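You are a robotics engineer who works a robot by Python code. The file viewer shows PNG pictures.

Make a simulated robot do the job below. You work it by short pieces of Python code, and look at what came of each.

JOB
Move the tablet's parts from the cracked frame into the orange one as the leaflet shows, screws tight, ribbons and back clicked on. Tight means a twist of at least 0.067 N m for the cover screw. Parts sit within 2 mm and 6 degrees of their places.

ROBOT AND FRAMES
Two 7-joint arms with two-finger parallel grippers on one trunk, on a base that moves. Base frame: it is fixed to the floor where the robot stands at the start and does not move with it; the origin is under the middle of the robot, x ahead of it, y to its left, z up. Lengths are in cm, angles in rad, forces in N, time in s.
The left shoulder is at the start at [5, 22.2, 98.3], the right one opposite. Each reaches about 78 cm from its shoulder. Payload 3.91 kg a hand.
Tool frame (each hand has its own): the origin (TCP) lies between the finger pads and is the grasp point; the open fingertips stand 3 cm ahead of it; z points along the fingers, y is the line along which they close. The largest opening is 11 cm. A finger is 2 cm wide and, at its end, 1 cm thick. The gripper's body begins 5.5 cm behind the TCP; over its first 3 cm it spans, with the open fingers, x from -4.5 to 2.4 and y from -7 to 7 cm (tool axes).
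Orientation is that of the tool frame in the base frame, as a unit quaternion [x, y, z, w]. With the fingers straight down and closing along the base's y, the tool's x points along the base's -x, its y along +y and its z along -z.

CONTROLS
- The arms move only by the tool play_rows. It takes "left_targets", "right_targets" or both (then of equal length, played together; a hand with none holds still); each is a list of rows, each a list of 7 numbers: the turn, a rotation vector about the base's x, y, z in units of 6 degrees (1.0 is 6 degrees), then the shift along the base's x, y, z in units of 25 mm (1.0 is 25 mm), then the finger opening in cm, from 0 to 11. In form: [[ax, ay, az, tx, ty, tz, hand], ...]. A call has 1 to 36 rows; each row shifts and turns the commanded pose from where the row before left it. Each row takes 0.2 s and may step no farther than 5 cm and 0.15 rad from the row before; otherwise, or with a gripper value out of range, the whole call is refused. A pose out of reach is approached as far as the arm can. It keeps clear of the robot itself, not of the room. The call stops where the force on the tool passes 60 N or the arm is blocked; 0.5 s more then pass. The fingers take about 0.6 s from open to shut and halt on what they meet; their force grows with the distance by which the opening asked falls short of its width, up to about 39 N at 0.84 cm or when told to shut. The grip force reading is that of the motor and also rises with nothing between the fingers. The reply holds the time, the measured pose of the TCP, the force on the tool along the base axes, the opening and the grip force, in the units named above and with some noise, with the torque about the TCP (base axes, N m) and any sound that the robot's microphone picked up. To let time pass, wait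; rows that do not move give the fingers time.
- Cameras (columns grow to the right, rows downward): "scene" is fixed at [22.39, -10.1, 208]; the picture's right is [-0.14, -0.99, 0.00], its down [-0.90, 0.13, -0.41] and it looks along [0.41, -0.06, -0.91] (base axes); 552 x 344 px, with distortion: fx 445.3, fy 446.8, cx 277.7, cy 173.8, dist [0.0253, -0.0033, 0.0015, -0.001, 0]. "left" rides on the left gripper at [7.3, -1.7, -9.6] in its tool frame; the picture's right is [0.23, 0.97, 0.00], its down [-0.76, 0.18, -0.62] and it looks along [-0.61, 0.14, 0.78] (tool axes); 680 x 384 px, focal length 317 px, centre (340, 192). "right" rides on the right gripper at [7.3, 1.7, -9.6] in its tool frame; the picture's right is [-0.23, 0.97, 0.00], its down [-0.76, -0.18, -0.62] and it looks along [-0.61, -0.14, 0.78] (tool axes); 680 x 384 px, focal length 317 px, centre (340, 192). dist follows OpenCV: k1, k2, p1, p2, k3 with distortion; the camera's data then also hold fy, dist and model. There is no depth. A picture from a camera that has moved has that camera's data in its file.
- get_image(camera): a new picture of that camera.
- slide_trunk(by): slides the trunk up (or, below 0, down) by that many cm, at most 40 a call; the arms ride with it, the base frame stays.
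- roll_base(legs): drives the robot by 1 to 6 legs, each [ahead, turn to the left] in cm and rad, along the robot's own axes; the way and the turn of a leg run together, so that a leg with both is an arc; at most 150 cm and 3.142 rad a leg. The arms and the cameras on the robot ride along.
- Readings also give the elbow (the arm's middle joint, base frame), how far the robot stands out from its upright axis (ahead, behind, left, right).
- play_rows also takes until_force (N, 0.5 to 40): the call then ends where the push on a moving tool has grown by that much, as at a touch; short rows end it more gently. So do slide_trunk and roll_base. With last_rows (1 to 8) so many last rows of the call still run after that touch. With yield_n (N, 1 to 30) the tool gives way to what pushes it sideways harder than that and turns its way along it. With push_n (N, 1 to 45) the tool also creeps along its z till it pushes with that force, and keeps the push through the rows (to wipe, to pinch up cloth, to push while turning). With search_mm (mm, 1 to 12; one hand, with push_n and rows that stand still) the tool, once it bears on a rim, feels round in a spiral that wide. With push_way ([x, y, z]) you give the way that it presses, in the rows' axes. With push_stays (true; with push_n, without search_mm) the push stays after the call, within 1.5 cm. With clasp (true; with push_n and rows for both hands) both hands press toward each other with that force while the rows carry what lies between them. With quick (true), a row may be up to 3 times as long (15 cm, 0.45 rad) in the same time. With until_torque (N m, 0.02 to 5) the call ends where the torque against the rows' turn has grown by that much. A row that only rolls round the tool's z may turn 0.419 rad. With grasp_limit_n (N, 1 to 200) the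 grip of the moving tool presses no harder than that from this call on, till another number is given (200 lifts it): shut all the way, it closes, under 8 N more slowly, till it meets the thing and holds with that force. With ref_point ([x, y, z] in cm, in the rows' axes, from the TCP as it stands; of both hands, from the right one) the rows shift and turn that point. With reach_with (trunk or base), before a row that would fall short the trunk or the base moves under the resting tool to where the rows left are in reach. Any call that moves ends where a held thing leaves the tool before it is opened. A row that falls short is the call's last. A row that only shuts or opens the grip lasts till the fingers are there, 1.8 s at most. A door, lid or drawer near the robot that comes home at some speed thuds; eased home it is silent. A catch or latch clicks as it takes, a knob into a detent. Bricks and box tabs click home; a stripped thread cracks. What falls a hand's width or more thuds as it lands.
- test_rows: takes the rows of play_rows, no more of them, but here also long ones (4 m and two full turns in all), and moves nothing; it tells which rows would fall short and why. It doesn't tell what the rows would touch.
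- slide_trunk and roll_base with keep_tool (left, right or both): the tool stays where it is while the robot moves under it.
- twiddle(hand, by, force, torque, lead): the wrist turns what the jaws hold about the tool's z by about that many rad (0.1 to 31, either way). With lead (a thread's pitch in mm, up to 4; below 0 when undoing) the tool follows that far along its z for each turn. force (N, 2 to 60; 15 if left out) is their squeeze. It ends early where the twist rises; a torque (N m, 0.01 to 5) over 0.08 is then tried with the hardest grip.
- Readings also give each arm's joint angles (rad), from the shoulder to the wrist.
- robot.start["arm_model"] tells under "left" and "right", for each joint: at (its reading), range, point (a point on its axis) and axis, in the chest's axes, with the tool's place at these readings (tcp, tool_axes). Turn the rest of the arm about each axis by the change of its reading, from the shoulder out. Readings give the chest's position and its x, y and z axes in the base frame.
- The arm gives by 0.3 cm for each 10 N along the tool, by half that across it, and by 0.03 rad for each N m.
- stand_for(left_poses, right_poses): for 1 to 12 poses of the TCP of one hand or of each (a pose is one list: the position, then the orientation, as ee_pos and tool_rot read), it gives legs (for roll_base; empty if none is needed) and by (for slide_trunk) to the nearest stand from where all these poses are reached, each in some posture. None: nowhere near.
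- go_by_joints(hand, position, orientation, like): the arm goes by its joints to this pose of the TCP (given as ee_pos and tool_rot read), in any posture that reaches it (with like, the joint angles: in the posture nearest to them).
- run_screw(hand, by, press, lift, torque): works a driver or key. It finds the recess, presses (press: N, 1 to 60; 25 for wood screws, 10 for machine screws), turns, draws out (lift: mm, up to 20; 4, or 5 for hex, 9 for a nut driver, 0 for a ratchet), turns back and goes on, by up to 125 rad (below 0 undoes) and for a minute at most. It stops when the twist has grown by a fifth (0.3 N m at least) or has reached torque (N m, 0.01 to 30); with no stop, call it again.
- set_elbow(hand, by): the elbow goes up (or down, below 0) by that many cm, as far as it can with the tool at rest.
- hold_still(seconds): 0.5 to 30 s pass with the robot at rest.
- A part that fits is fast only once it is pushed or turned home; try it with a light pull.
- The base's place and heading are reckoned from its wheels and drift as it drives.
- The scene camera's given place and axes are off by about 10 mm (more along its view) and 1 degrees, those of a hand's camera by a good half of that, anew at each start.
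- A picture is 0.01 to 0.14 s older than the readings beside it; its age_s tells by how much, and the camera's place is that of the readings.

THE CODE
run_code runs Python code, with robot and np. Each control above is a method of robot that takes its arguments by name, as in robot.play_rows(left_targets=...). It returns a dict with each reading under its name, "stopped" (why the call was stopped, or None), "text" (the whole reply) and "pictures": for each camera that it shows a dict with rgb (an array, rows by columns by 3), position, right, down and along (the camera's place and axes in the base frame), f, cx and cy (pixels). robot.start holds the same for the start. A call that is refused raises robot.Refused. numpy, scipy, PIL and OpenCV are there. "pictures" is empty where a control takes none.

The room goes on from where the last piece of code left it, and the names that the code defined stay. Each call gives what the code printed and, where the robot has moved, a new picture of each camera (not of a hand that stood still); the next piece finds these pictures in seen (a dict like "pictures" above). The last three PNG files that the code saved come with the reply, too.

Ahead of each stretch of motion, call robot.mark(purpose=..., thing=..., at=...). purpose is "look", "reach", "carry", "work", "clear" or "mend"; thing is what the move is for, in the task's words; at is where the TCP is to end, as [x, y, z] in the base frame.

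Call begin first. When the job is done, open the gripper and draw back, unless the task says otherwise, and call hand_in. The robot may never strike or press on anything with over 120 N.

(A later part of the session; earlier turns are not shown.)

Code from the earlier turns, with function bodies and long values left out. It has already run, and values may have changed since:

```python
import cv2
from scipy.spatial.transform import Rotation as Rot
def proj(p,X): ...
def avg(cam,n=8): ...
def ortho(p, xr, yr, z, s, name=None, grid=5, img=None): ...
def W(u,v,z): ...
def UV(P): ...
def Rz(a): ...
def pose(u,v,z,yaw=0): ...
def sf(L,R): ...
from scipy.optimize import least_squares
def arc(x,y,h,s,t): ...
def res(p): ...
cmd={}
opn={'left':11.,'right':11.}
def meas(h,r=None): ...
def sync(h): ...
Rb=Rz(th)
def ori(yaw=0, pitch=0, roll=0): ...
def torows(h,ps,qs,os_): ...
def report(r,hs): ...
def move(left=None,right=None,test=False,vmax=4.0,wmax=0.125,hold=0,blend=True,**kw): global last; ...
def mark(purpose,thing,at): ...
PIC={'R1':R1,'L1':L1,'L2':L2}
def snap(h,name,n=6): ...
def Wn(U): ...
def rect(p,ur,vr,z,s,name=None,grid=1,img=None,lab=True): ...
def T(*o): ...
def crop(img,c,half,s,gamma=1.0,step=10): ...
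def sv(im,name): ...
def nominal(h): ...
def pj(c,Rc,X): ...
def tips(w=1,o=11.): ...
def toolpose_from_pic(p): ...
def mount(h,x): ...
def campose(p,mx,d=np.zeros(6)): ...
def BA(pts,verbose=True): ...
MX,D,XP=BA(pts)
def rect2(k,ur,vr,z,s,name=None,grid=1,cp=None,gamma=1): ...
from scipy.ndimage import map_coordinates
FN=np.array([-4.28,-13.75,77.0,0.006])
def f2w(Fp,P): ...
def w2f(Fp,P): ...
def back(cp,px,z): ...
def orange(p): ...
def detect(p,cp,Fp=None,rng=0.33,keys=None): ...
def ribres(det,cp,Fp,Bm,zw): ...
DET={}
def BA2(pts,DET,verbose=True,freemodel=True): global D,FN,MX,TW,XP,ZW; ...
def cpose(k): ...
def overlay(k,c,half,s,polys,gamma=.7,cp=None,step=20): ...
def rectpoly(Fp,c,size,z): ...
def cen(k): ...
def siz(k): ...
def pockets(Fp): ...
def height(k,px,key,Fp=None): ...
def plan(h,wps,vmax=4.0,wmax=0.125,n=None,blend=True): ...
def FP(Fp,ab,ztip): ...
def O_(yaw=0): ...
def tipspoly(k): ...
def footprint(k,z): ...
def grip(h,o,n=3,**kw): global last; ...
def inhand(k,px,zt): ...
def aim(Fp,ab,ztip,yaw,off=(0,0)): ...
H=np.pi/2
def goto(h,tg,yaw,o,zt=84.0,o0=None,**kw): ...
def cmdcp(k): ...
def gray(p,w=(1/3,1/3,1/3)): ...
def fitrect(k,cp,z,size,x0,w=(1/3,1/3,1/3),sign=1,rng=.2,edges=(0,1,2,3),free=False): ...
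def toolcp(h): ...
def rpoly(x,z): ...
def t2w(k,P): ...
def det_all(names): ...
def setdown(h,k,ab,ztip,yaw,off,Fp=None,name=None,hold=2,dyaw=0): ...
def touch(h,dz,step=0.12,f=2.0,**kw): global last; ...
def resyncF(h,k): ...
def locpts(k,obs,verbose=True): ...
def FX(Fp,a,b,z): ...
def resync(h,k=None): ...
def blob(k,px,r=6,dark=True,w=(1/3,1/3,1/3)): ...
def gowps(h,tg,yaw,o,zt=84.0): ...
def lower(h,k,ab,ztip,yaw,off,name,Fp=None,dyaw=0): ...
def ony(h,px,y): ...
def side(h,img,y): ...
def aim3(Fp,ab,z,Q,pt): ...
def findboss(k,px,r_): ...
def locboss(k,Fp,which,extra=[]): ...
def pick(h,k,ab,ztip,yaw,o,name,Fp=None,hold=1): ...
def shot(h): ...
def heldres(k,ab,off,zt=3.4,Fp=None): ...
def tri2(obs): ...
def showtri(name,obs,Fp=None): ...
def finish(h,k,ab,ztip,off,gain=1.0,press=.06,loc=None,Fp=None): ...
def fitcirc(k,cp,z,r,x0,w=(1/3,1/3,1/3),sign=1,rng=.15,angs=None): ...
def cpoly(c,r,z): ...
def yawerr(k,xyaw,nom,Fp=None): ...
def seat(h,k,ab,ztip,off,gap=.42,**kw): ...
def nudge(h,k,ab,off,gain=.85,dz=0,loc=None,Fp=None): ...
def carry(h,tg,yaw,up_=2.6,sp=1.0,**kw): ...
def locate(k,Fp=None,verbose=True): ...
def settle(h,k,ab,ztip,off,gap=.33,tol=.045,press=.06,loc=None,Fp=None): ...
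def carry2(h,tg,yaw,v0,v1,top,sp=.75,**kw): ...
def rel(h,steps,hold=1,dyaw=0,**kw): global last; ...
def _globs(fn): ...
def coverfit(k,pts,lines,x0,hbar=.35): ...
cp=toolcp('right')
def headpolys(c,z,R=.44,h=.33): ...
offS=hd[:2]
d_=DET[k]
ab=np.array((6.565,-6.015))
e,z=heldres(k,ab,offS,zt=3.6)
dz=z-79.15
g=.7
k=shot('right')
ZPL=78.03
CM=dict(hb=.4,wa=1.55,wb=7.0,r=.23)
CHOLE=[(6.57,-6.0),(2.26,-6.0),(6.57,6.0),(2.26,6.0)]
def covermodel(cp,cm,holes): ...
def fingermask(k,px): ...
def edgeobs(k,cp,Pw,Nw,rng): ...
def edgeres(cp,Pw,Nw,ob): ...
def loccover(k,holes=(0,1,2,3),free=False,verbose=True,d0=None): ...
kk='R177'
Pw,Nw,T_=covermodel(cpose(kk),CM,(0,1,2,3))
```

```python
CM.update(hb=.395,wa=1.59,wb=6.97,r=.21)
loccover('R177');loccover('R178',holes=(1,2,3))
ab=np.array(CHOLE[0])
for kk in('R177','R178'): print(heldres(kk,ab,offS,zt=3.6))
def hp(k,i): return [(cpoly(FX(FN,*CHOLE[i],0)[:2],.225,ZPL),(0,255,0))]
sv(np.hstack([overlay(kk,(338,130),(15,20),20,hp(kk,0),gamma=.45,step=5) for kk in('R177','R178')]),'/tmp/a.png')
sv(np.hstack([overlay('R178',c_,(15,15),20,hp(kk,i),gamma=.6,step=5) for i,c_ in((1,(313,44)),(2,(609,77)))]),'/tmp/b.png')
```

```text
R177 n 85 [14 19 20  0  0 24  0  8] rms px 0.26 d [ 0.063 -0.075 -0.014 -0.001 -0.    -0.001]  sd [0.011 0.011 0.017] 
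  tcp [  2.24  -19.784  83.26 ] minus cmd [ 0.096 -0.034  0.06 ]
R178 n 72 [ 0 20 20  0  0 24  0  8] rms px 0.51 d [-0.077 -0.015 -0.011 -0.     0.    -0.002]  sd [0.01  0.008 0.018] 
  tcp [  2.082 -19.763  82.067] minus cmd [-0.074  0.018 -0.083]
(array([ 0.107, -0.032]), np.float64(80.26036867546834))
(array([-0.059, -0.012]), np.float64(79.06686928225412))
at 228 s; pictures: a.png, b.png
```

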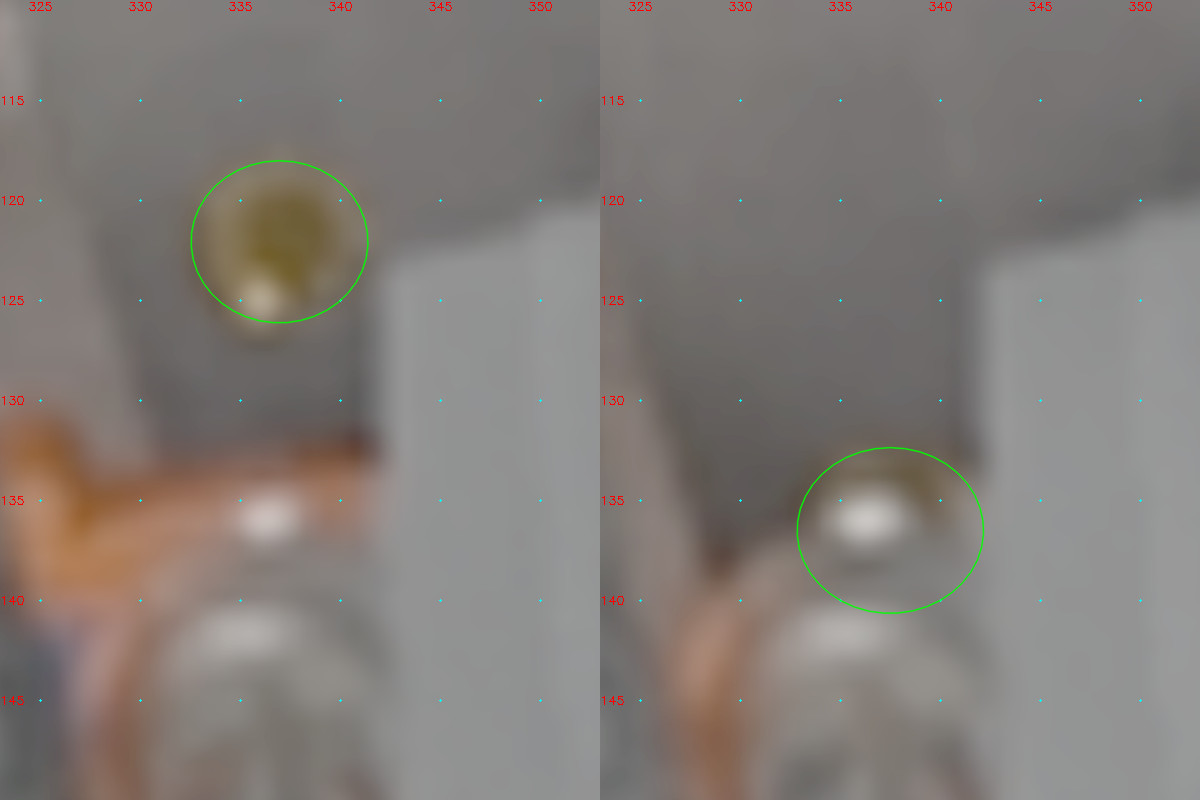

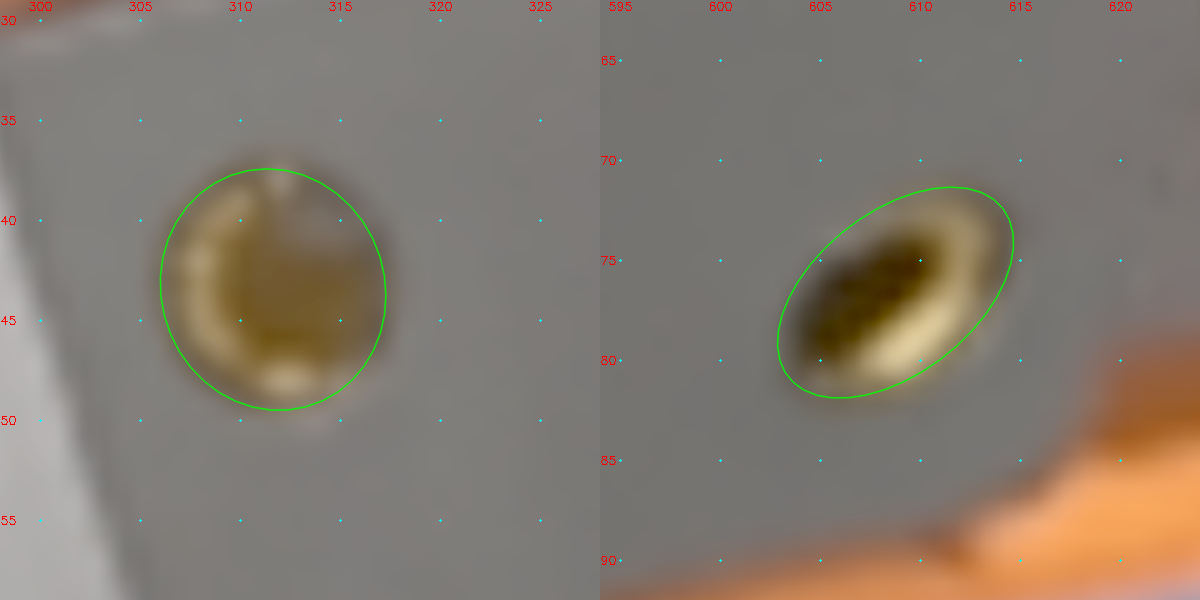

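```python
k='R178';resync('right',k)
rows=[[0,0,0,*(Rb.apply(s)/2.5),.4] for s in [(.025,.015,-.05),(.015,.005,-.07)]+[(0,0,-.08)]*8]
r=robot.play_rows(right_targets=rows,until_force=2.2);last=r;report(r,['right'])
k=shot('right');loccover(k,holes=(1,2,3));print(heldres(k,ab,offS,zt=3.6));resync('right',k)
sv(np.hstack([overlay(kk,(338,140),(15,20),20,hp(kk,0),gamma=.45,step=5) for kk in('R178',k)]),'/tmp/a.png')
```

```text
t=229.4 stop=stopped in row 6 (right hand): the force on the tool changed by as much as was asked; the commanded pose now lies on the row's line, as far along as the tool got
 right uvz=[  2.258 -19.797  81.86 ] err=[ 0.176 -0.034 -0.207] rerr=[ 0.004 -0.001  0.   ] F=[-0.5 -0.3  0.1] T=[ 0.04 -0.01  0.  ] op=0.83 g=19.4 j=[ 1.68  0.92 -1.62  1.99 -1.5   1.58 -2.07]
  >> right joints allow a turn about the tool's z of: [5.061, -0.873]
  >> stopped in row 6 (right hand): the force on the tool changed by as much as was asked; the commanded pose now lies on the row's line, as far along as the tool got
R179 n 72 [ 0 20 20  0  0 24  0  8] rms px 0.4 d [-0.086  0.055 -0.079 -0.001  0.    -0.004]  sd [0.01  0.008 0.018] 
  tcp [  2.139 -19.751  81.777] minus cmd [ 0.058  0.012 -0.29 ]
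(array([0.003, 0.001]), np.float64(78.7767338642334))
at 229 s; pictures: scene, a.png
```

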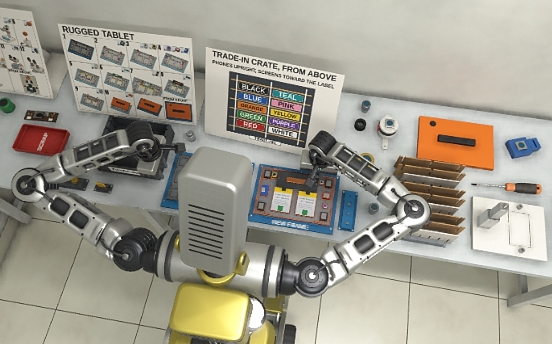

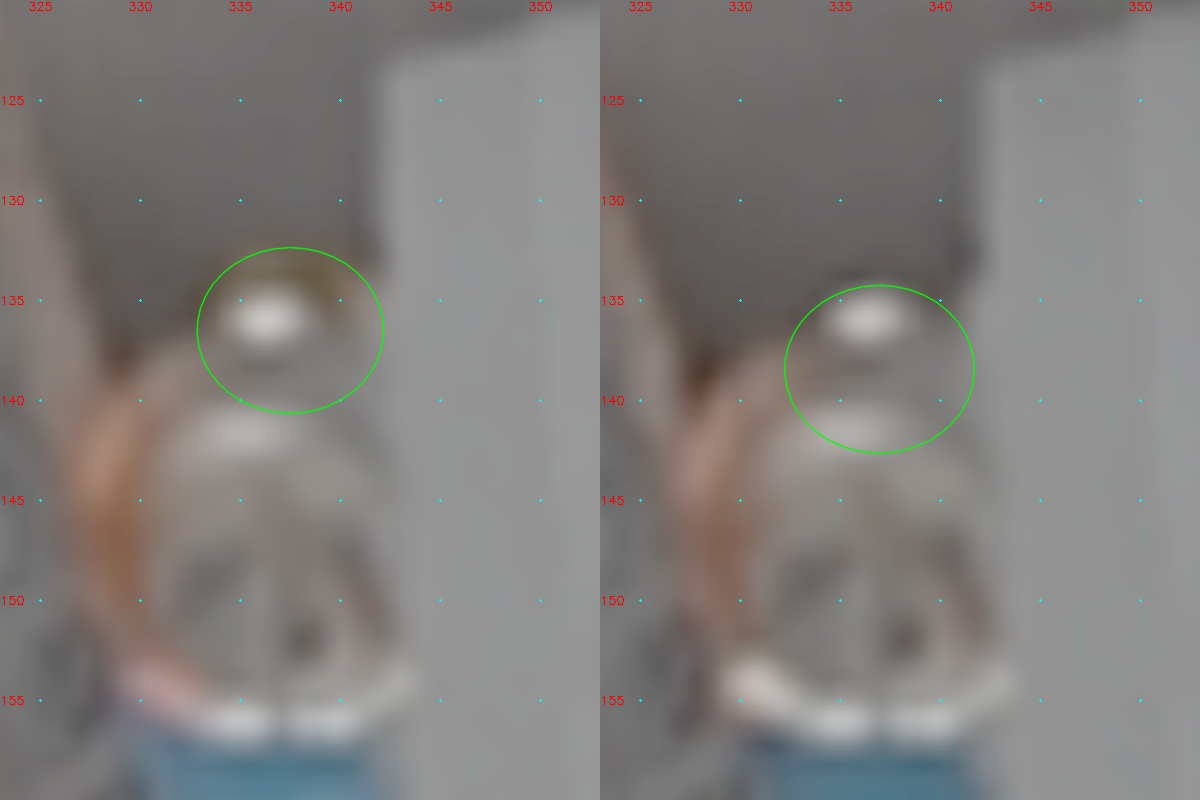

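```python
mark('work','cover screw 1',cmd['right'][0])
def roll(h,ang,step=.32,hold=0,**kw):
    global last
    n_=int(np.ceil(abs(ang)/step));rows=[[0,0,float(-ang/n_/np.radians(6)),0,0,0,opn[h]]]*n_+[[0.]*6+[opn[h]]]*hold
    r=robot.play_rows(**{h+'_targets':rows},**kw);last=r
    cmd[h]=(cmd[h][0],Rz(-ang)*cmd[h][1]);report(r,[h]);return r
kprev=k
r=roll('right',H,push_n=3,until_torque=.08)
k=shot('right');loccover(k,holes=(1,2,3));print(heldres(k,ab,offS,zt=3.6))
sv(np.hstack([overlay(kk,(338,140),(15,20),20,hp(kk,0),gamma=.45,step=5) for kk in(kprev,k)]),'/tmp/a.png')
```

```text
t=230.8 stop=None
 right uvz=[  2.37 -19.72  81.56] err=[ 0.23   0.031 -0.217] rerr=[ 0.002 -0.007 -0.   ] F=[-1.6  2.2  3.3] T=[0.02 0.02 0.05] op=0.82 g=18.8 j=[ 1.65  0.92 -1.6   1.99 -1.52  1.58 -0.49]
  >> right joints allow a turn about the tool's z of: [3.491, -2.443]
R180 n 42 [ 0 20  0  0 14  0  8] rms px 0.29 d [-0.123  0.054 -0.145  0.    -0.     0.008]  sd [0.021 0.022 0.053] 
  tcp [  2.213 -19.675  81.395] minus cmd [ 0.073  0.075 -0.381]
(array([-0.028, -0.022]), np.float64(78.39542814794072))
at 231 s; pictures: scene, right, a.png
```

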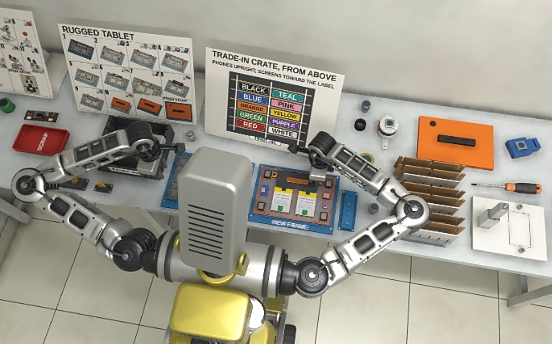

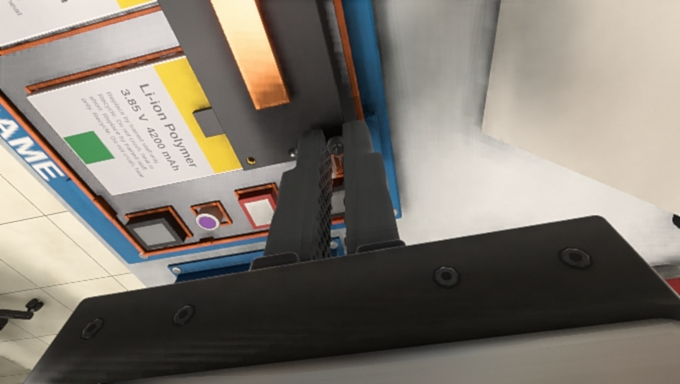

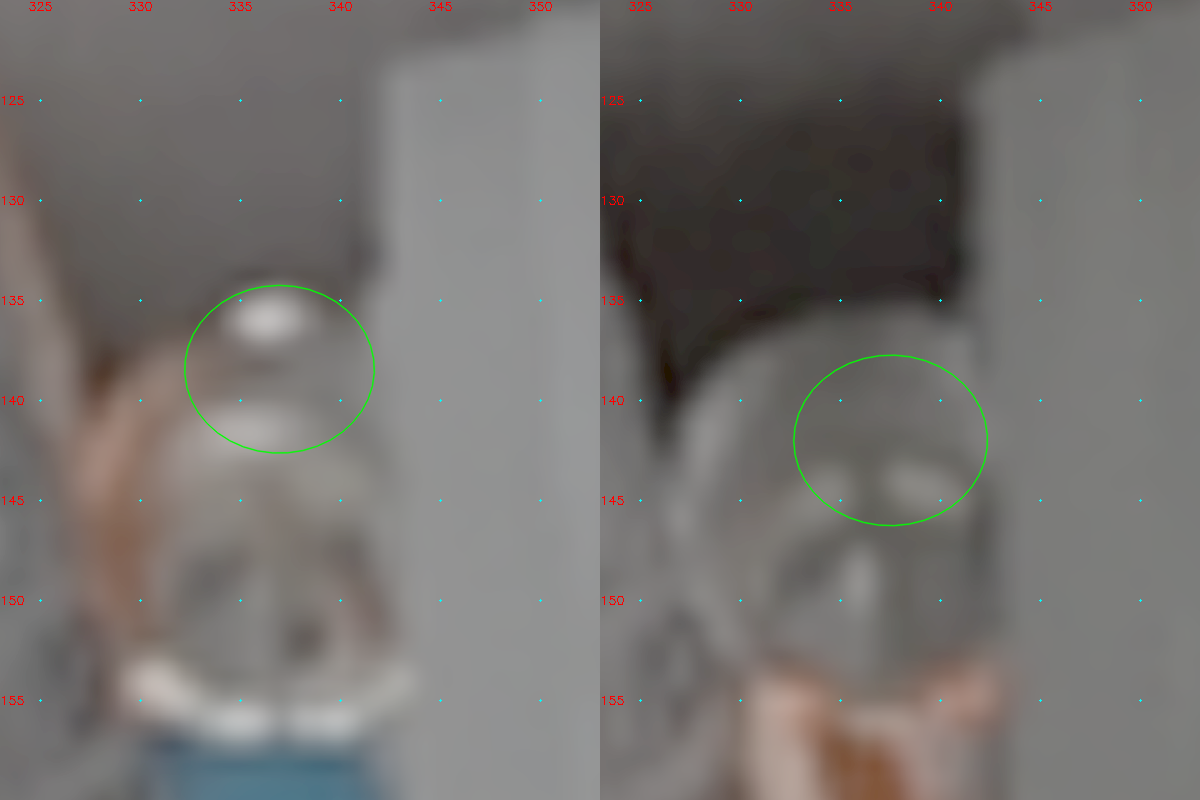

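```python
kprev=k
r=roll('right',np.pi,push_n=2.5,until_torque=.09,hold=2)
k=shot('right');loccover(k,holes=(1,2,3));print(heldres(k,ab,offS,zt=3.6))
sv(np.hstack([overlay(kk,(338,140),(15,20),20,hp(kk,0),gamma=.45,step=5) for kk in(kprev,k)]),'/tmp/a.png')
```

```text
t=233.4 stop=None
 right uvz=[  2.385 -19.767  81.52 ] err=[ 0.245 -0.017 -0.257] rerr=[-0.003  0.002 -0.005] F=[ 0.7 -0.6  1.7] T=[-0.03 -0.01  0.01] op=0.82 g=18.9 j=[ 1.61  0.91 -1.55  1.98 -1.53  1.61  2.65]
  >> right joints allow a turn about the tool's z of: [0.349, -5.585]
R181 n 37 [ 0 20  0  0 17] rms px 0.17 d [-0.099 -0.096 -0.011  0.     0.     0.   ]  sd [0.017 0.045 0.088] 
  tcp [  2.249 -19.862  81.48 ] minus cmd [ 0.11  -0.111 -0.297]
(array([-0.002, -0.008]), np.float64(78.48018577841987))
at 233 s; pictures: scene, right, a.png
```

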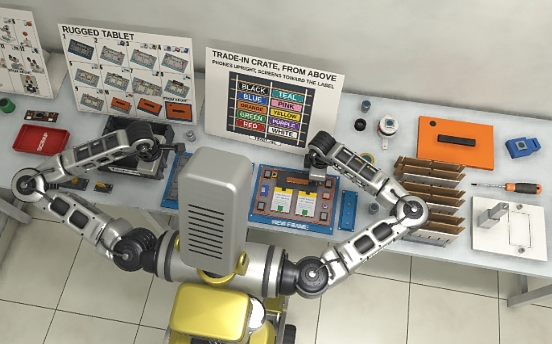

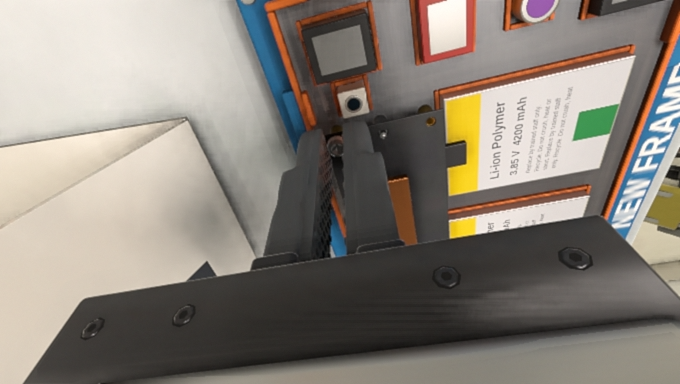

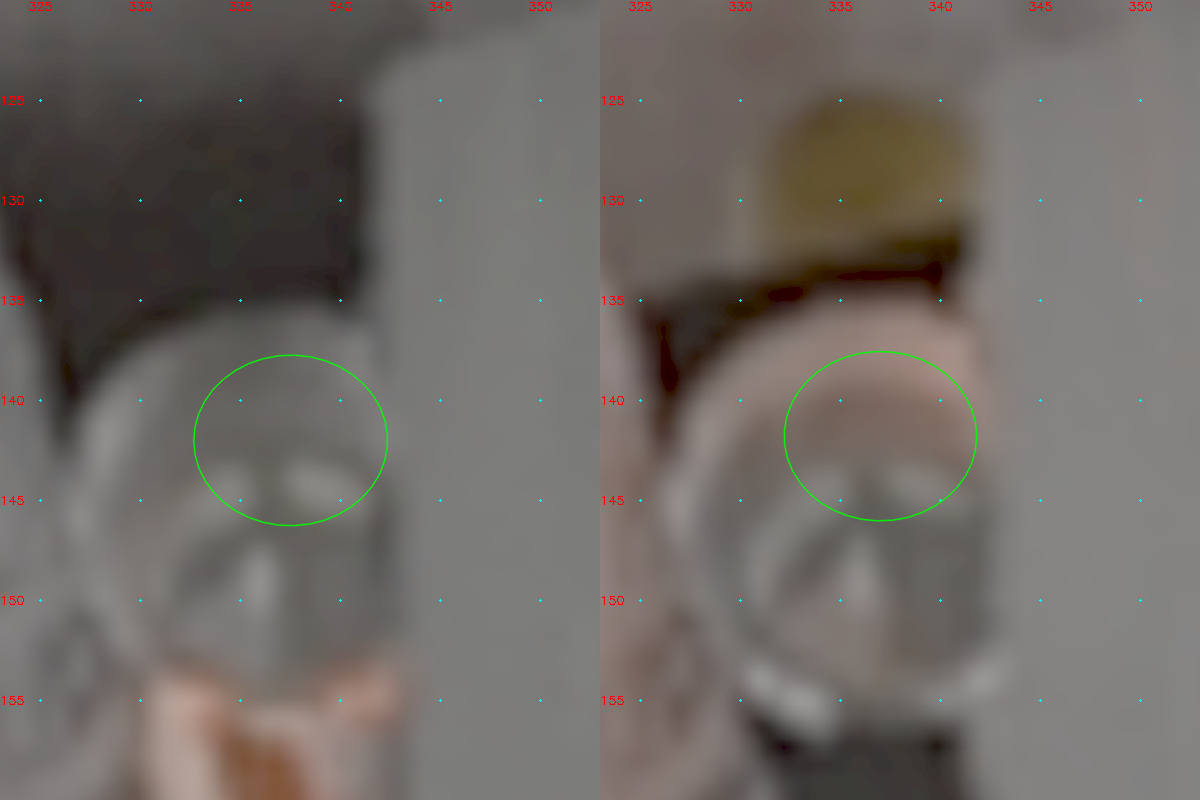

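```python
kprev=k
r=robot.twiddle(hand='right',by=28,force=15,torque=.1,lead=.45);last=r
print(r['text'])
sync('right');opn['right']=r['right_opening']
k=shot('right');loccover(k,holes=(1,2,3));print(heldres(k,ab,offS,zt=3.6))
sv(np.hstack([overlay(kk,(338,140),(20,20),16,hp(kk,0),gamma=.45,step=5) for kk in(kprev,k)]),'/tmp/a.png')
```

```text
clock: 298.8
left_ee_pos: [80.01, 18.01, 90.12]
left_tool_rot: [-0.59, 0.808, 0.002, 0.0]
left_wrist_force: [-0.6, -0.3, -1.3]
left_mean force: [-0.16, 0.71, -0.25]
left_torque: [0.0, -0.01, -0.02]
left_opening: 2.52
left_grasp_force: 0.0
left_joint angles: [2.142, 1.213, -1.773, 2.269, -1.203, 1.702, -0.517]
left_elbow: [72.39, 45.32, 104.53]
right_ee_pos: [75.17, -28.54, 81.82]
right_tool_rot: [0.998, 0.069, 0.008, -0.001]
right_wrist_force: [-0.2, 0.1, -0.2]
right_mean force: [-0.21, 0.34, 2.05]
right_torque: [0.01, 0.0, -0.01]
right_opening: 0.04
right_grasp_force: 0.1
right_joint angles: [1.307, 0.881, -1.166, 1.993, -1.651, 1.806, 0.623]
right_elbow: [52.89, -46.48, 94.1]
trunk travel left (down, up): [-22.6, 25.6]
robot x, y, heading: [43.38, 2.9, -0.305]
stands out: [49.9, 29.3, 55.7, 50.9]
chest position: [42.88, 2.92, 98.38]
chest axes: [[0.9539, -0.3002, 0.0], [0.3002, 0.9539, 0.0], [0.0, 0.0, 1.0]]
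fingers rolled: 9.442
strokes: 5
stopped: the grip shut on nothing
R182 n 72 [ 0  0 20 20 24  0  0  8] rms px 0.36 d [ 0.126  0.004  0.061 -0.003 -0.    -0.   ]  sd [0.025 0.021 0.032] 
  tcp [  2.353 -19.737  81.87 ] minus cmd [0.079 0.045 0.05 ]
(array([ 0.045, -0.003]), np.float64(78.86973744938146))
at 299 s; pictures: scene, right, a.png
```

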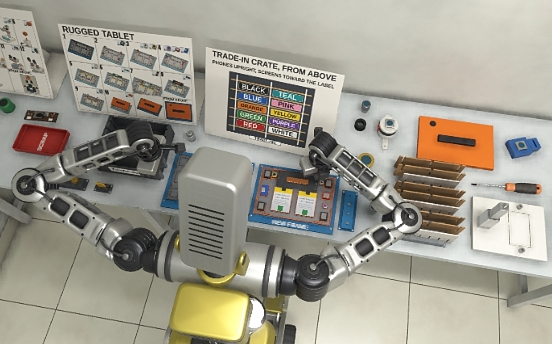

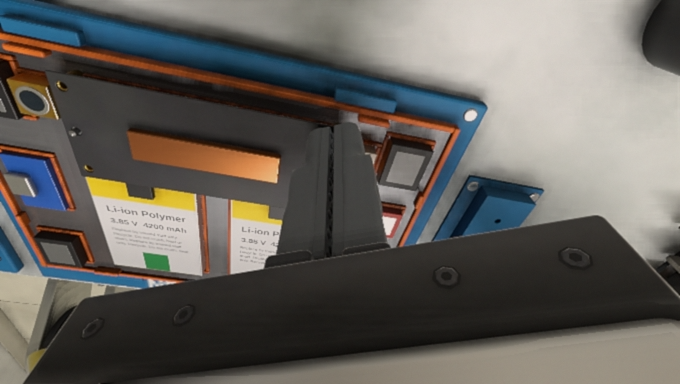

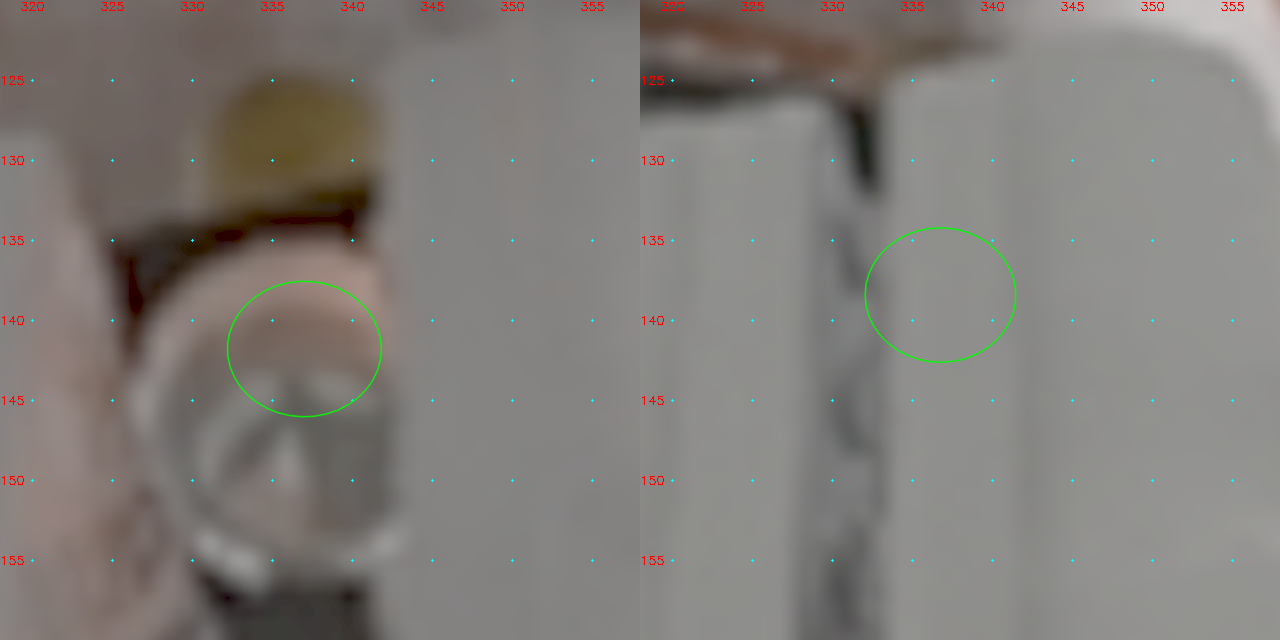

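```python
mark('mend','cover screw 1',cmd['right'][0]-[0,0,.45])
grip('right',1.35,n=2)
k=shot('right');loccover(k,holes=(1,2,3));print(heldres(k,ab,offS,zt=3.6))
c_=FX(FN,*CHOLE[0],0)[:2]
sv(np.hstack([overlay(k,(338,140),(20,20),16,pl_,gamma=.45,step=5) for pl_ in([],[(cpoly(c_,.45,ZPL),(0,255,0)),(cpoly(c_,.27,ZPL+.38),(255,0,0))])]),'/tmp/a.png')
```

```text
t=299.6 stop=None
 right uvz=[  2.274 -19.782  81.82 ] err=[0. 0. 0.] rerr=[0. 0. 0.] F=[ 0.1  0.1 -0.4] T=[-0.01 -0.04  0.  ] op=1.35 g=0.1 j=[ 1.31  0.88 -1.17  1.99 -1.65  1.81  0.62]
  >> right joints allow a turn about the tool's z of: [2.269, -3.491]
R183 n 71 [ 0  0 20 19 24  0  0  8] rms px 0.38 d [ 0.125 -0.004  0.059 -0.003  0.    -0.001]  sd [0.025 0.021 0.032] 
  tcp [  2.353 -19.744  81.867] minus cmd [0.079 0.037 0.047]
(array([ 0.043, -0.009]), np.float64(78.86730620015105))
at 300 s; pictures: scene, right, a.png
```

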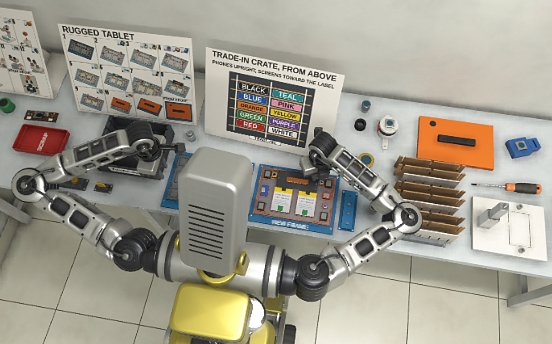

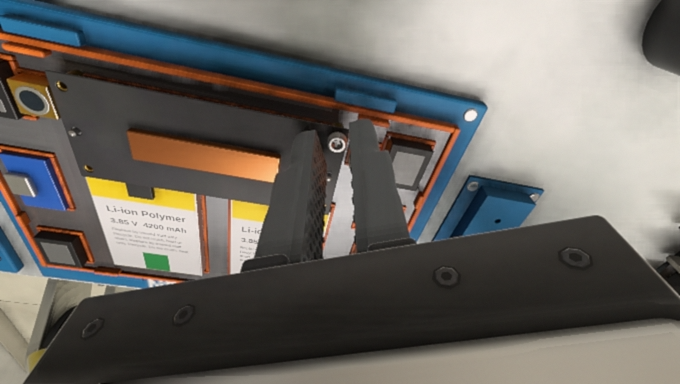

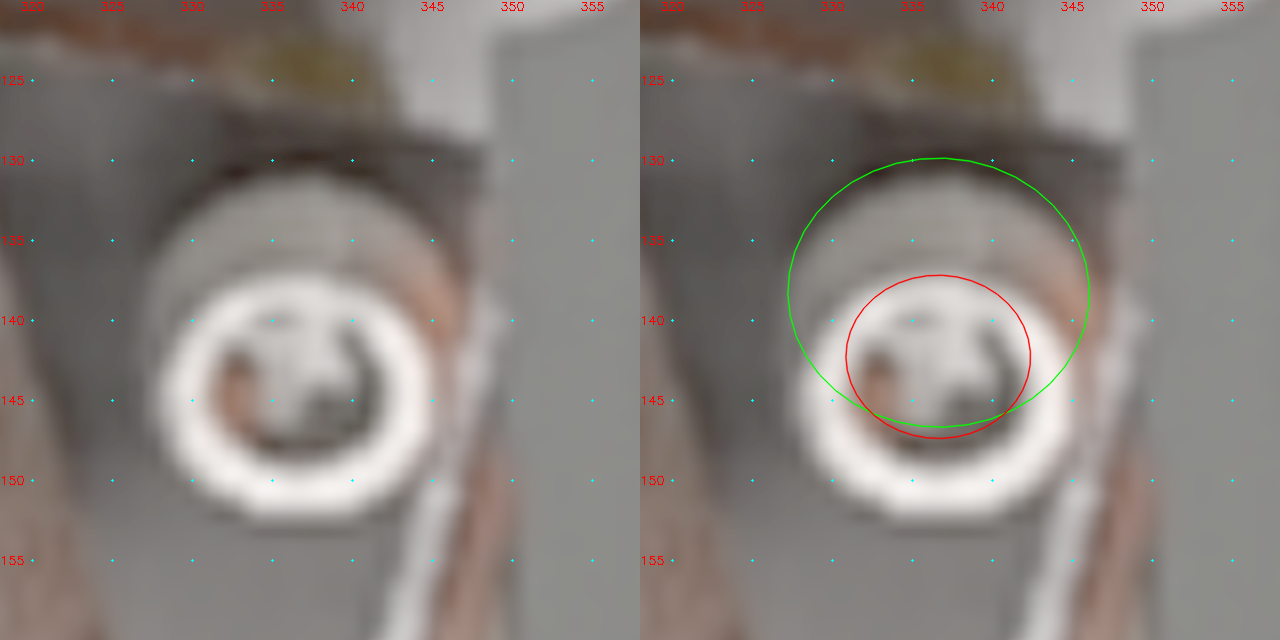

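```python
def rollrows(ang,o,step=.41):
    n_=int(np.ceil(abs(ang)/step));return [[0,0,float(-ang/n_/np.radians(6)),0,0,0,float(o)]]*n_
def prow(rows,h='right',**kw):
    global last
    r=robot.play_rows(**{h+'_targets':rows},**kw);last=r;opn[h]=rows[-1][6];sync(h);report(r,[h]);return r
def srow(d,o): return [0,0,0,*[float(x) for x in Rb.apply(d)/2.5],float(o)]
mark('work','cover screw 1',cmd['right'][0]-[0,0,.45])
r=prow(rollrows(-3.2,1.35)+[srow((-.01,0,-.2),1.35),srow((0,0,-.15),1.35),srow((0,0,-.1),1.35),srow((0,0,0),1.35)])
k=shot('right');loccover(k,holes=(1,2,3));print(heldres(k,ab,offS,zt=3.6))
def headview(k,i,name='/tmp/a.png'):
    c_=FX(FN,*CHOLE[i],0)[:2]
    sv(np.hstack([overlay(k,(338,143),(20,20),16,pl_,gamma=.45,step=5) for pl_ in([],[(cpoly(c_,.45,ZPL),(0,255,0)),(cpoly(c_,.27,ZPL+.38),(255,0,0))])]),name)
headview(k,0)
```

```text
t=302.1 stop=None
 right uvz=[  2.191 -19.85   81.36 ] err=[0. 0. 0.] rerr=[0. 0. 0.] F=[-0.4  0.2  0.4] T=[ 0.01 -0.03 -0.02] op=1.35 g=0.1 j=[ 1.35  0.88 -1.23  1.97 -1.62  1.79 -2.58]
  >> right joints allow a turn about the tool's z of: [5.585, -0.349]
R184 n 87 [ 0 20 15 20  0 24  0  8] rms px 0.28 d [-0.1   -0.057  0.064  0.    -0.001 -0.004]  sd [0.009 0.008 0.022] 
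  tcp [  2.07  -19.867  81.392] minus cmd [-0.12  -0.017  0.032]
(array([-0.127, -0.093]), np.float64(78.39232051175279))
at 302 s; pictures: scene, right, a.png
```

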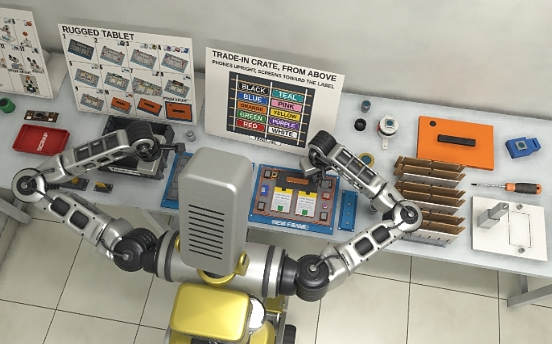

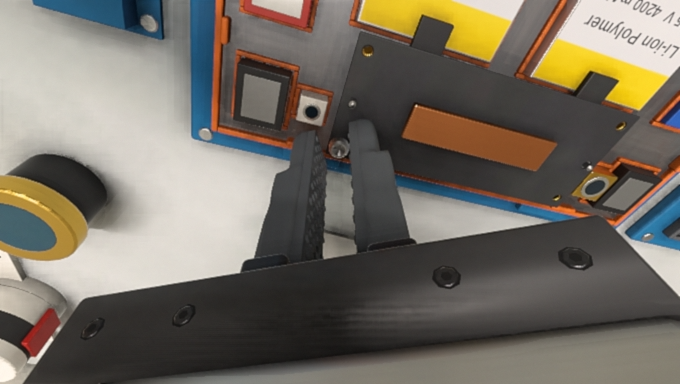

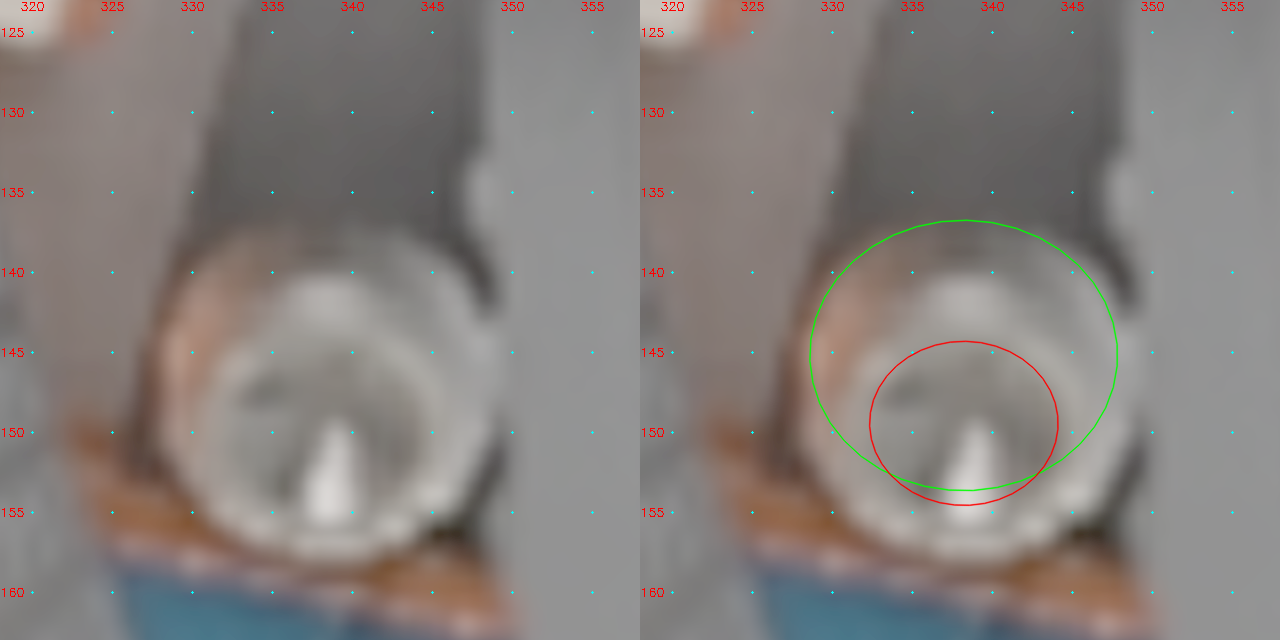

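```python
r=prow([srow((.04,.035,0),1.35),srow((.035,.03,0),.58),srow((0,0,0),.58),srow((0,0,0),.58)])
r=prow(rollrows(5.2,.58),until_torque=.07)
k=shot('right');loccover(k,holes=(1,2,3));print(heldres(k,ab,offS,zt=3.6));headview(k,0)
```

```text
t=303.2 stop=None
 right uvz=[  2.257 -19.892  81.51 ] err=[0. 0. 0.] rerr=[0. 0. 0.] F=[-2.3 -0.2  0. ] T=[-0.01  0.04  0.02] op=0.84 g=12.5 j=[ 1.35  0.88 -1.23  1.97 -1.62  1.79 -2.58]
  >> right joints allow a turn about the tool's z of: [5.585, -0.349]
t=306.3 stop=None
 right uvz=[  2.273 -19.876  81.49 ] err=[0. 0. 0.] rerr=[0. 0. 0.] F=[-2.6 -3.7  0.7] T=[-0.07  0.08  0.02] op=0.84 g=12.2 j=[ 1.31  0.86 -1.18  1.98 -1.66  1.83  2.64]
  >> right joints allow a turn about the tool's z of: [0.349, -5.585]
R185 n 35 [ 0 20  0  0 15] rms px 0.16 d [-0.08  -0.055 -0.08   0.    -0.     0.006]  sd [0.026 0.06  0.127] 
  tcp [  2.172 -19.866  81.319] minus cmd [-0.1    0.01  -0.171]
(array([-0.083, -0.079]), np.float64(78.31865464660902))
at 306 s; pictures: scene, right, a.png
```

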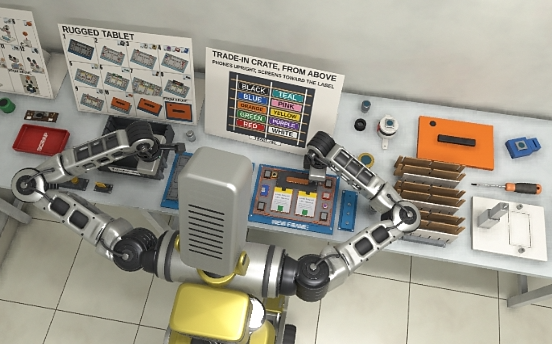

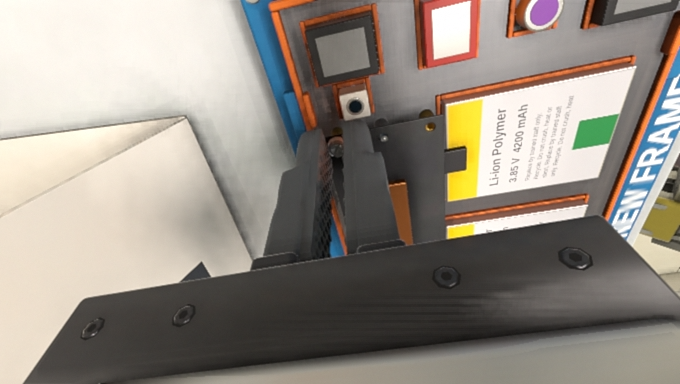

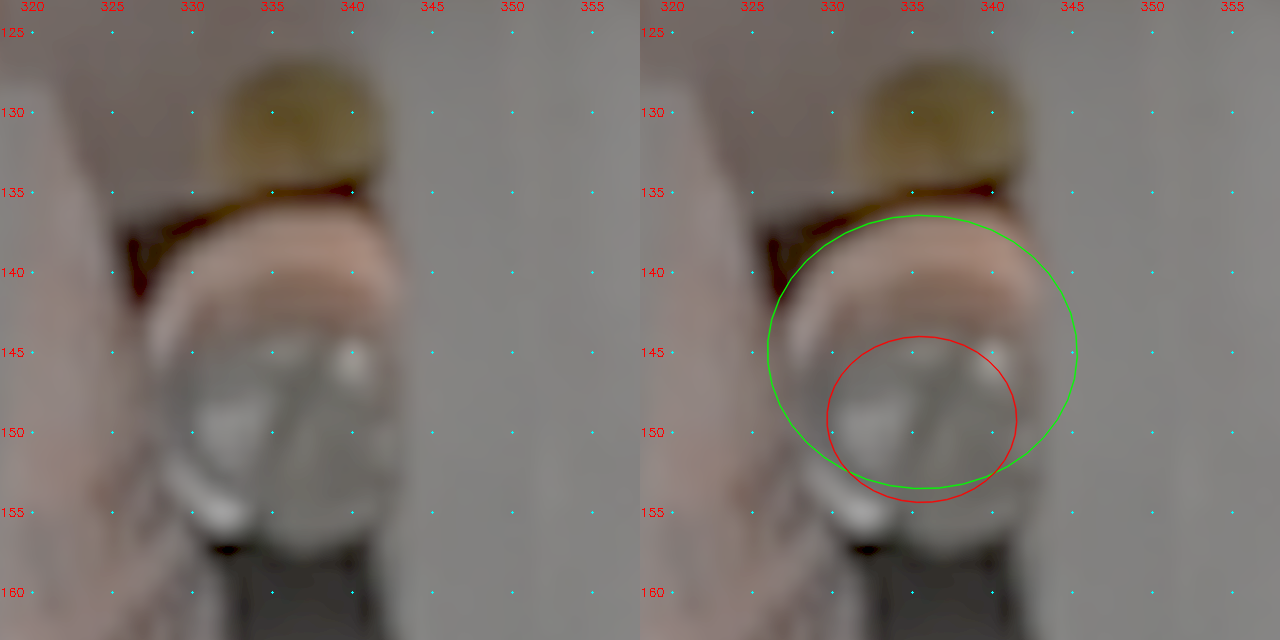

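```python
r=prow([srow((-.02,-.025,0),1.35),srow((-.015,-.02,0),1.35)]+rollrows(-5.2,1.35)+[srow((0,0,0),1.35)])
k=shot('right');loccover(k,holes=(1,2,3));print(heldres(k,ab,offS,zt=3.6));headview(k,0)
```

```text
t=310.3 stop=None
 right uvz=[  2.215 -19.664  81.33 ] err=[0. 0. 0.] rerr=[0. 0. 0.] F=[0.1 0.7 1. ] T=[-0.02  0.02 -0.02] op=1.33 g=0.0 j=[ 1.36  0.88 -1.25  1.97 -1.63  1.78 -2.58]
  >> right joints allow a turn about the tool's z of: [5.585, -0.349]
R186 n 89 [ 0 20 20 17  0 24  0  8] rms px 0.32 d [-0.088 -0.062  0.048 -0.     0.001 -0.005]  sd [0.009 0.007 0.021] 
  tcp [  2.09  -19.736  81.365] minus cmd [-0.125 -0.072  0.035]
(array([-0.117,  0.03 ]), np.float64(78.36493425450725))
at 310 s; pictures: scene, right, a.png
```

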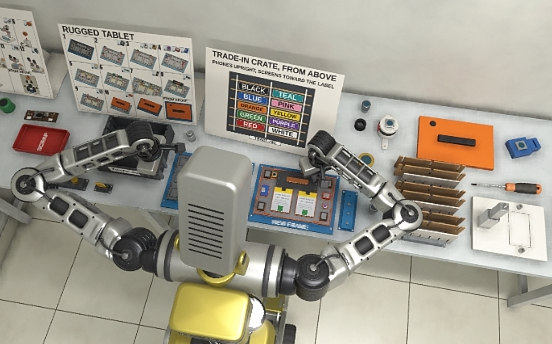

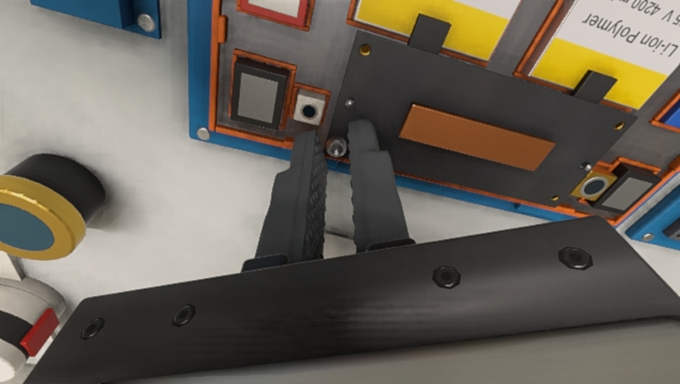

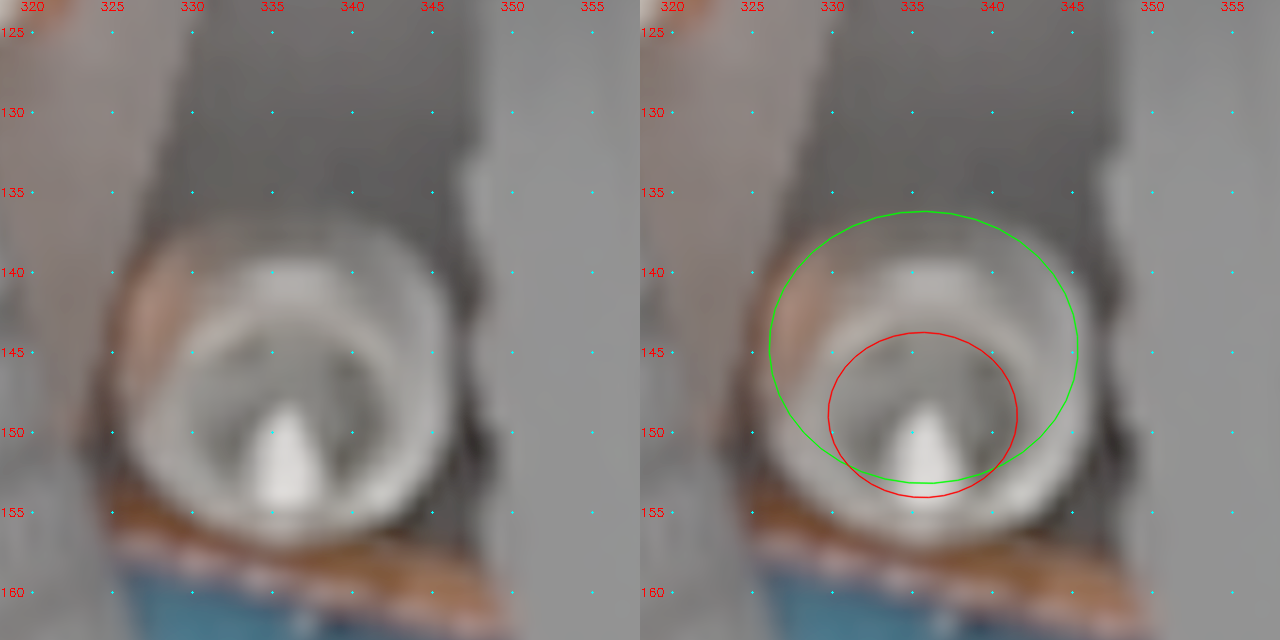

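```python
Z0=[0.]*6
def stroke(ang=5.2,o=.58,tq=.07):
    return prow([Z0+[o]]+rollrows(ang,o),until_torque=tq)
def windback(j=-2.58,o=1.35,dz=0):
    ang=j-last['right_joint angles'][6]
    return prow([srow((0,0,dz),o)]+rollrows(ang,o)+[Z0+[o]])
for i in range(2):
    r=stroke()
    if r['stopped']: break
    windback()
    k=shot('right');loccover(k,holes=(1,2,3));print(heldres(k,ab,offS,zt=3.6));headview(k,0,'/tmp/h%d.png'%i)
```

```text
t=313.8 stop=None
 right uvz=[  2.205 -19.698  81.31 ] err=[0. 0. 0.] rerr=[0. 0. 0.] F=[-3.  -0.7 -0.2] T=[-0.02  0.08  0.01] op=0.82 g=10.5 j=[ 1.3   0.86 -1.18  1.98 -1.66  1.82  2.63]
  >> right joints allow a turn about the tool's z of: [0.349, -5.585]
t=317.5 stop=None
 right uvz=[  2.247 -19.863  81.44 ] err=[0. 0. 0.] rerr=[0. 0. 0.] F=[-0.3 -0.5 -0.2] T=[ 0.03 -0.02 -0.05] op=1.32 g=0.1 j=[ 1.37  0.88 -1.27  1.97 -1.62  1.77 -2.58]
  >> right joints allow a turn about the tool's z of: [5.585, -0.349]
R187 n 88 [ 0 20 16 20  0 24  0  8] rms px 0.36 d [-0.061  0.133 -0.041 -0.002 -0.001 -0.007]  sd [0.012 0.008 0.03 ] 
  tcp [  2.163 -19.734  81.338] minus cmd [-0.084  0.129 -0.102]
(array([-0.04 ,  0.016]), np.float64(78.33768766352082))
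t=322.0 stop=None
 right uvz=[  2.194 -19.86   81.46 ] err=[0. 0. 0.] rerr=[0. 0. 0.] F=[-2.3 -2.6  0.3] T=[-0.07  0.05  0.  ] op=0.85 g=11.4 j=[ 1.3   0.86 -1.17  1.98 -1.67  1.84  2.62]
  >> right joints allow a turn about the tool's z of: [0.349, -5.585]
t=325.5 stop=None
 right uvz=[  2.147 -19.78   81.46 ] err=[0. 0. 0.] rerr=[0. 0. 0.] F=[-1.1  0.5  0.2] T=[ 0.   -0.01  0.01] op=1.36 g=0.0 j=[ 1.36  0.88 -1.25  1.98 -1.63  1.78 -2.59]
  >> right joints allow a turn about the tool's z of: [5.585, -0.349]
R188 n 88 [ 0 20 16 20  0 24  0  8] rms px 0.3 d [-0.101 -0.035 -0.03  -0.001 -0.001 -0.014]  sd [0.01  0.008 0.025] 
  tcp [  2.055 -19.795  81.362] minus cmd [-0.093 -0.016 -0.098]
(array([-0.14, -0.04]), np.float64(78.36211451820253))
at 325 s; pictures: scene, h0.png, h1.png
```

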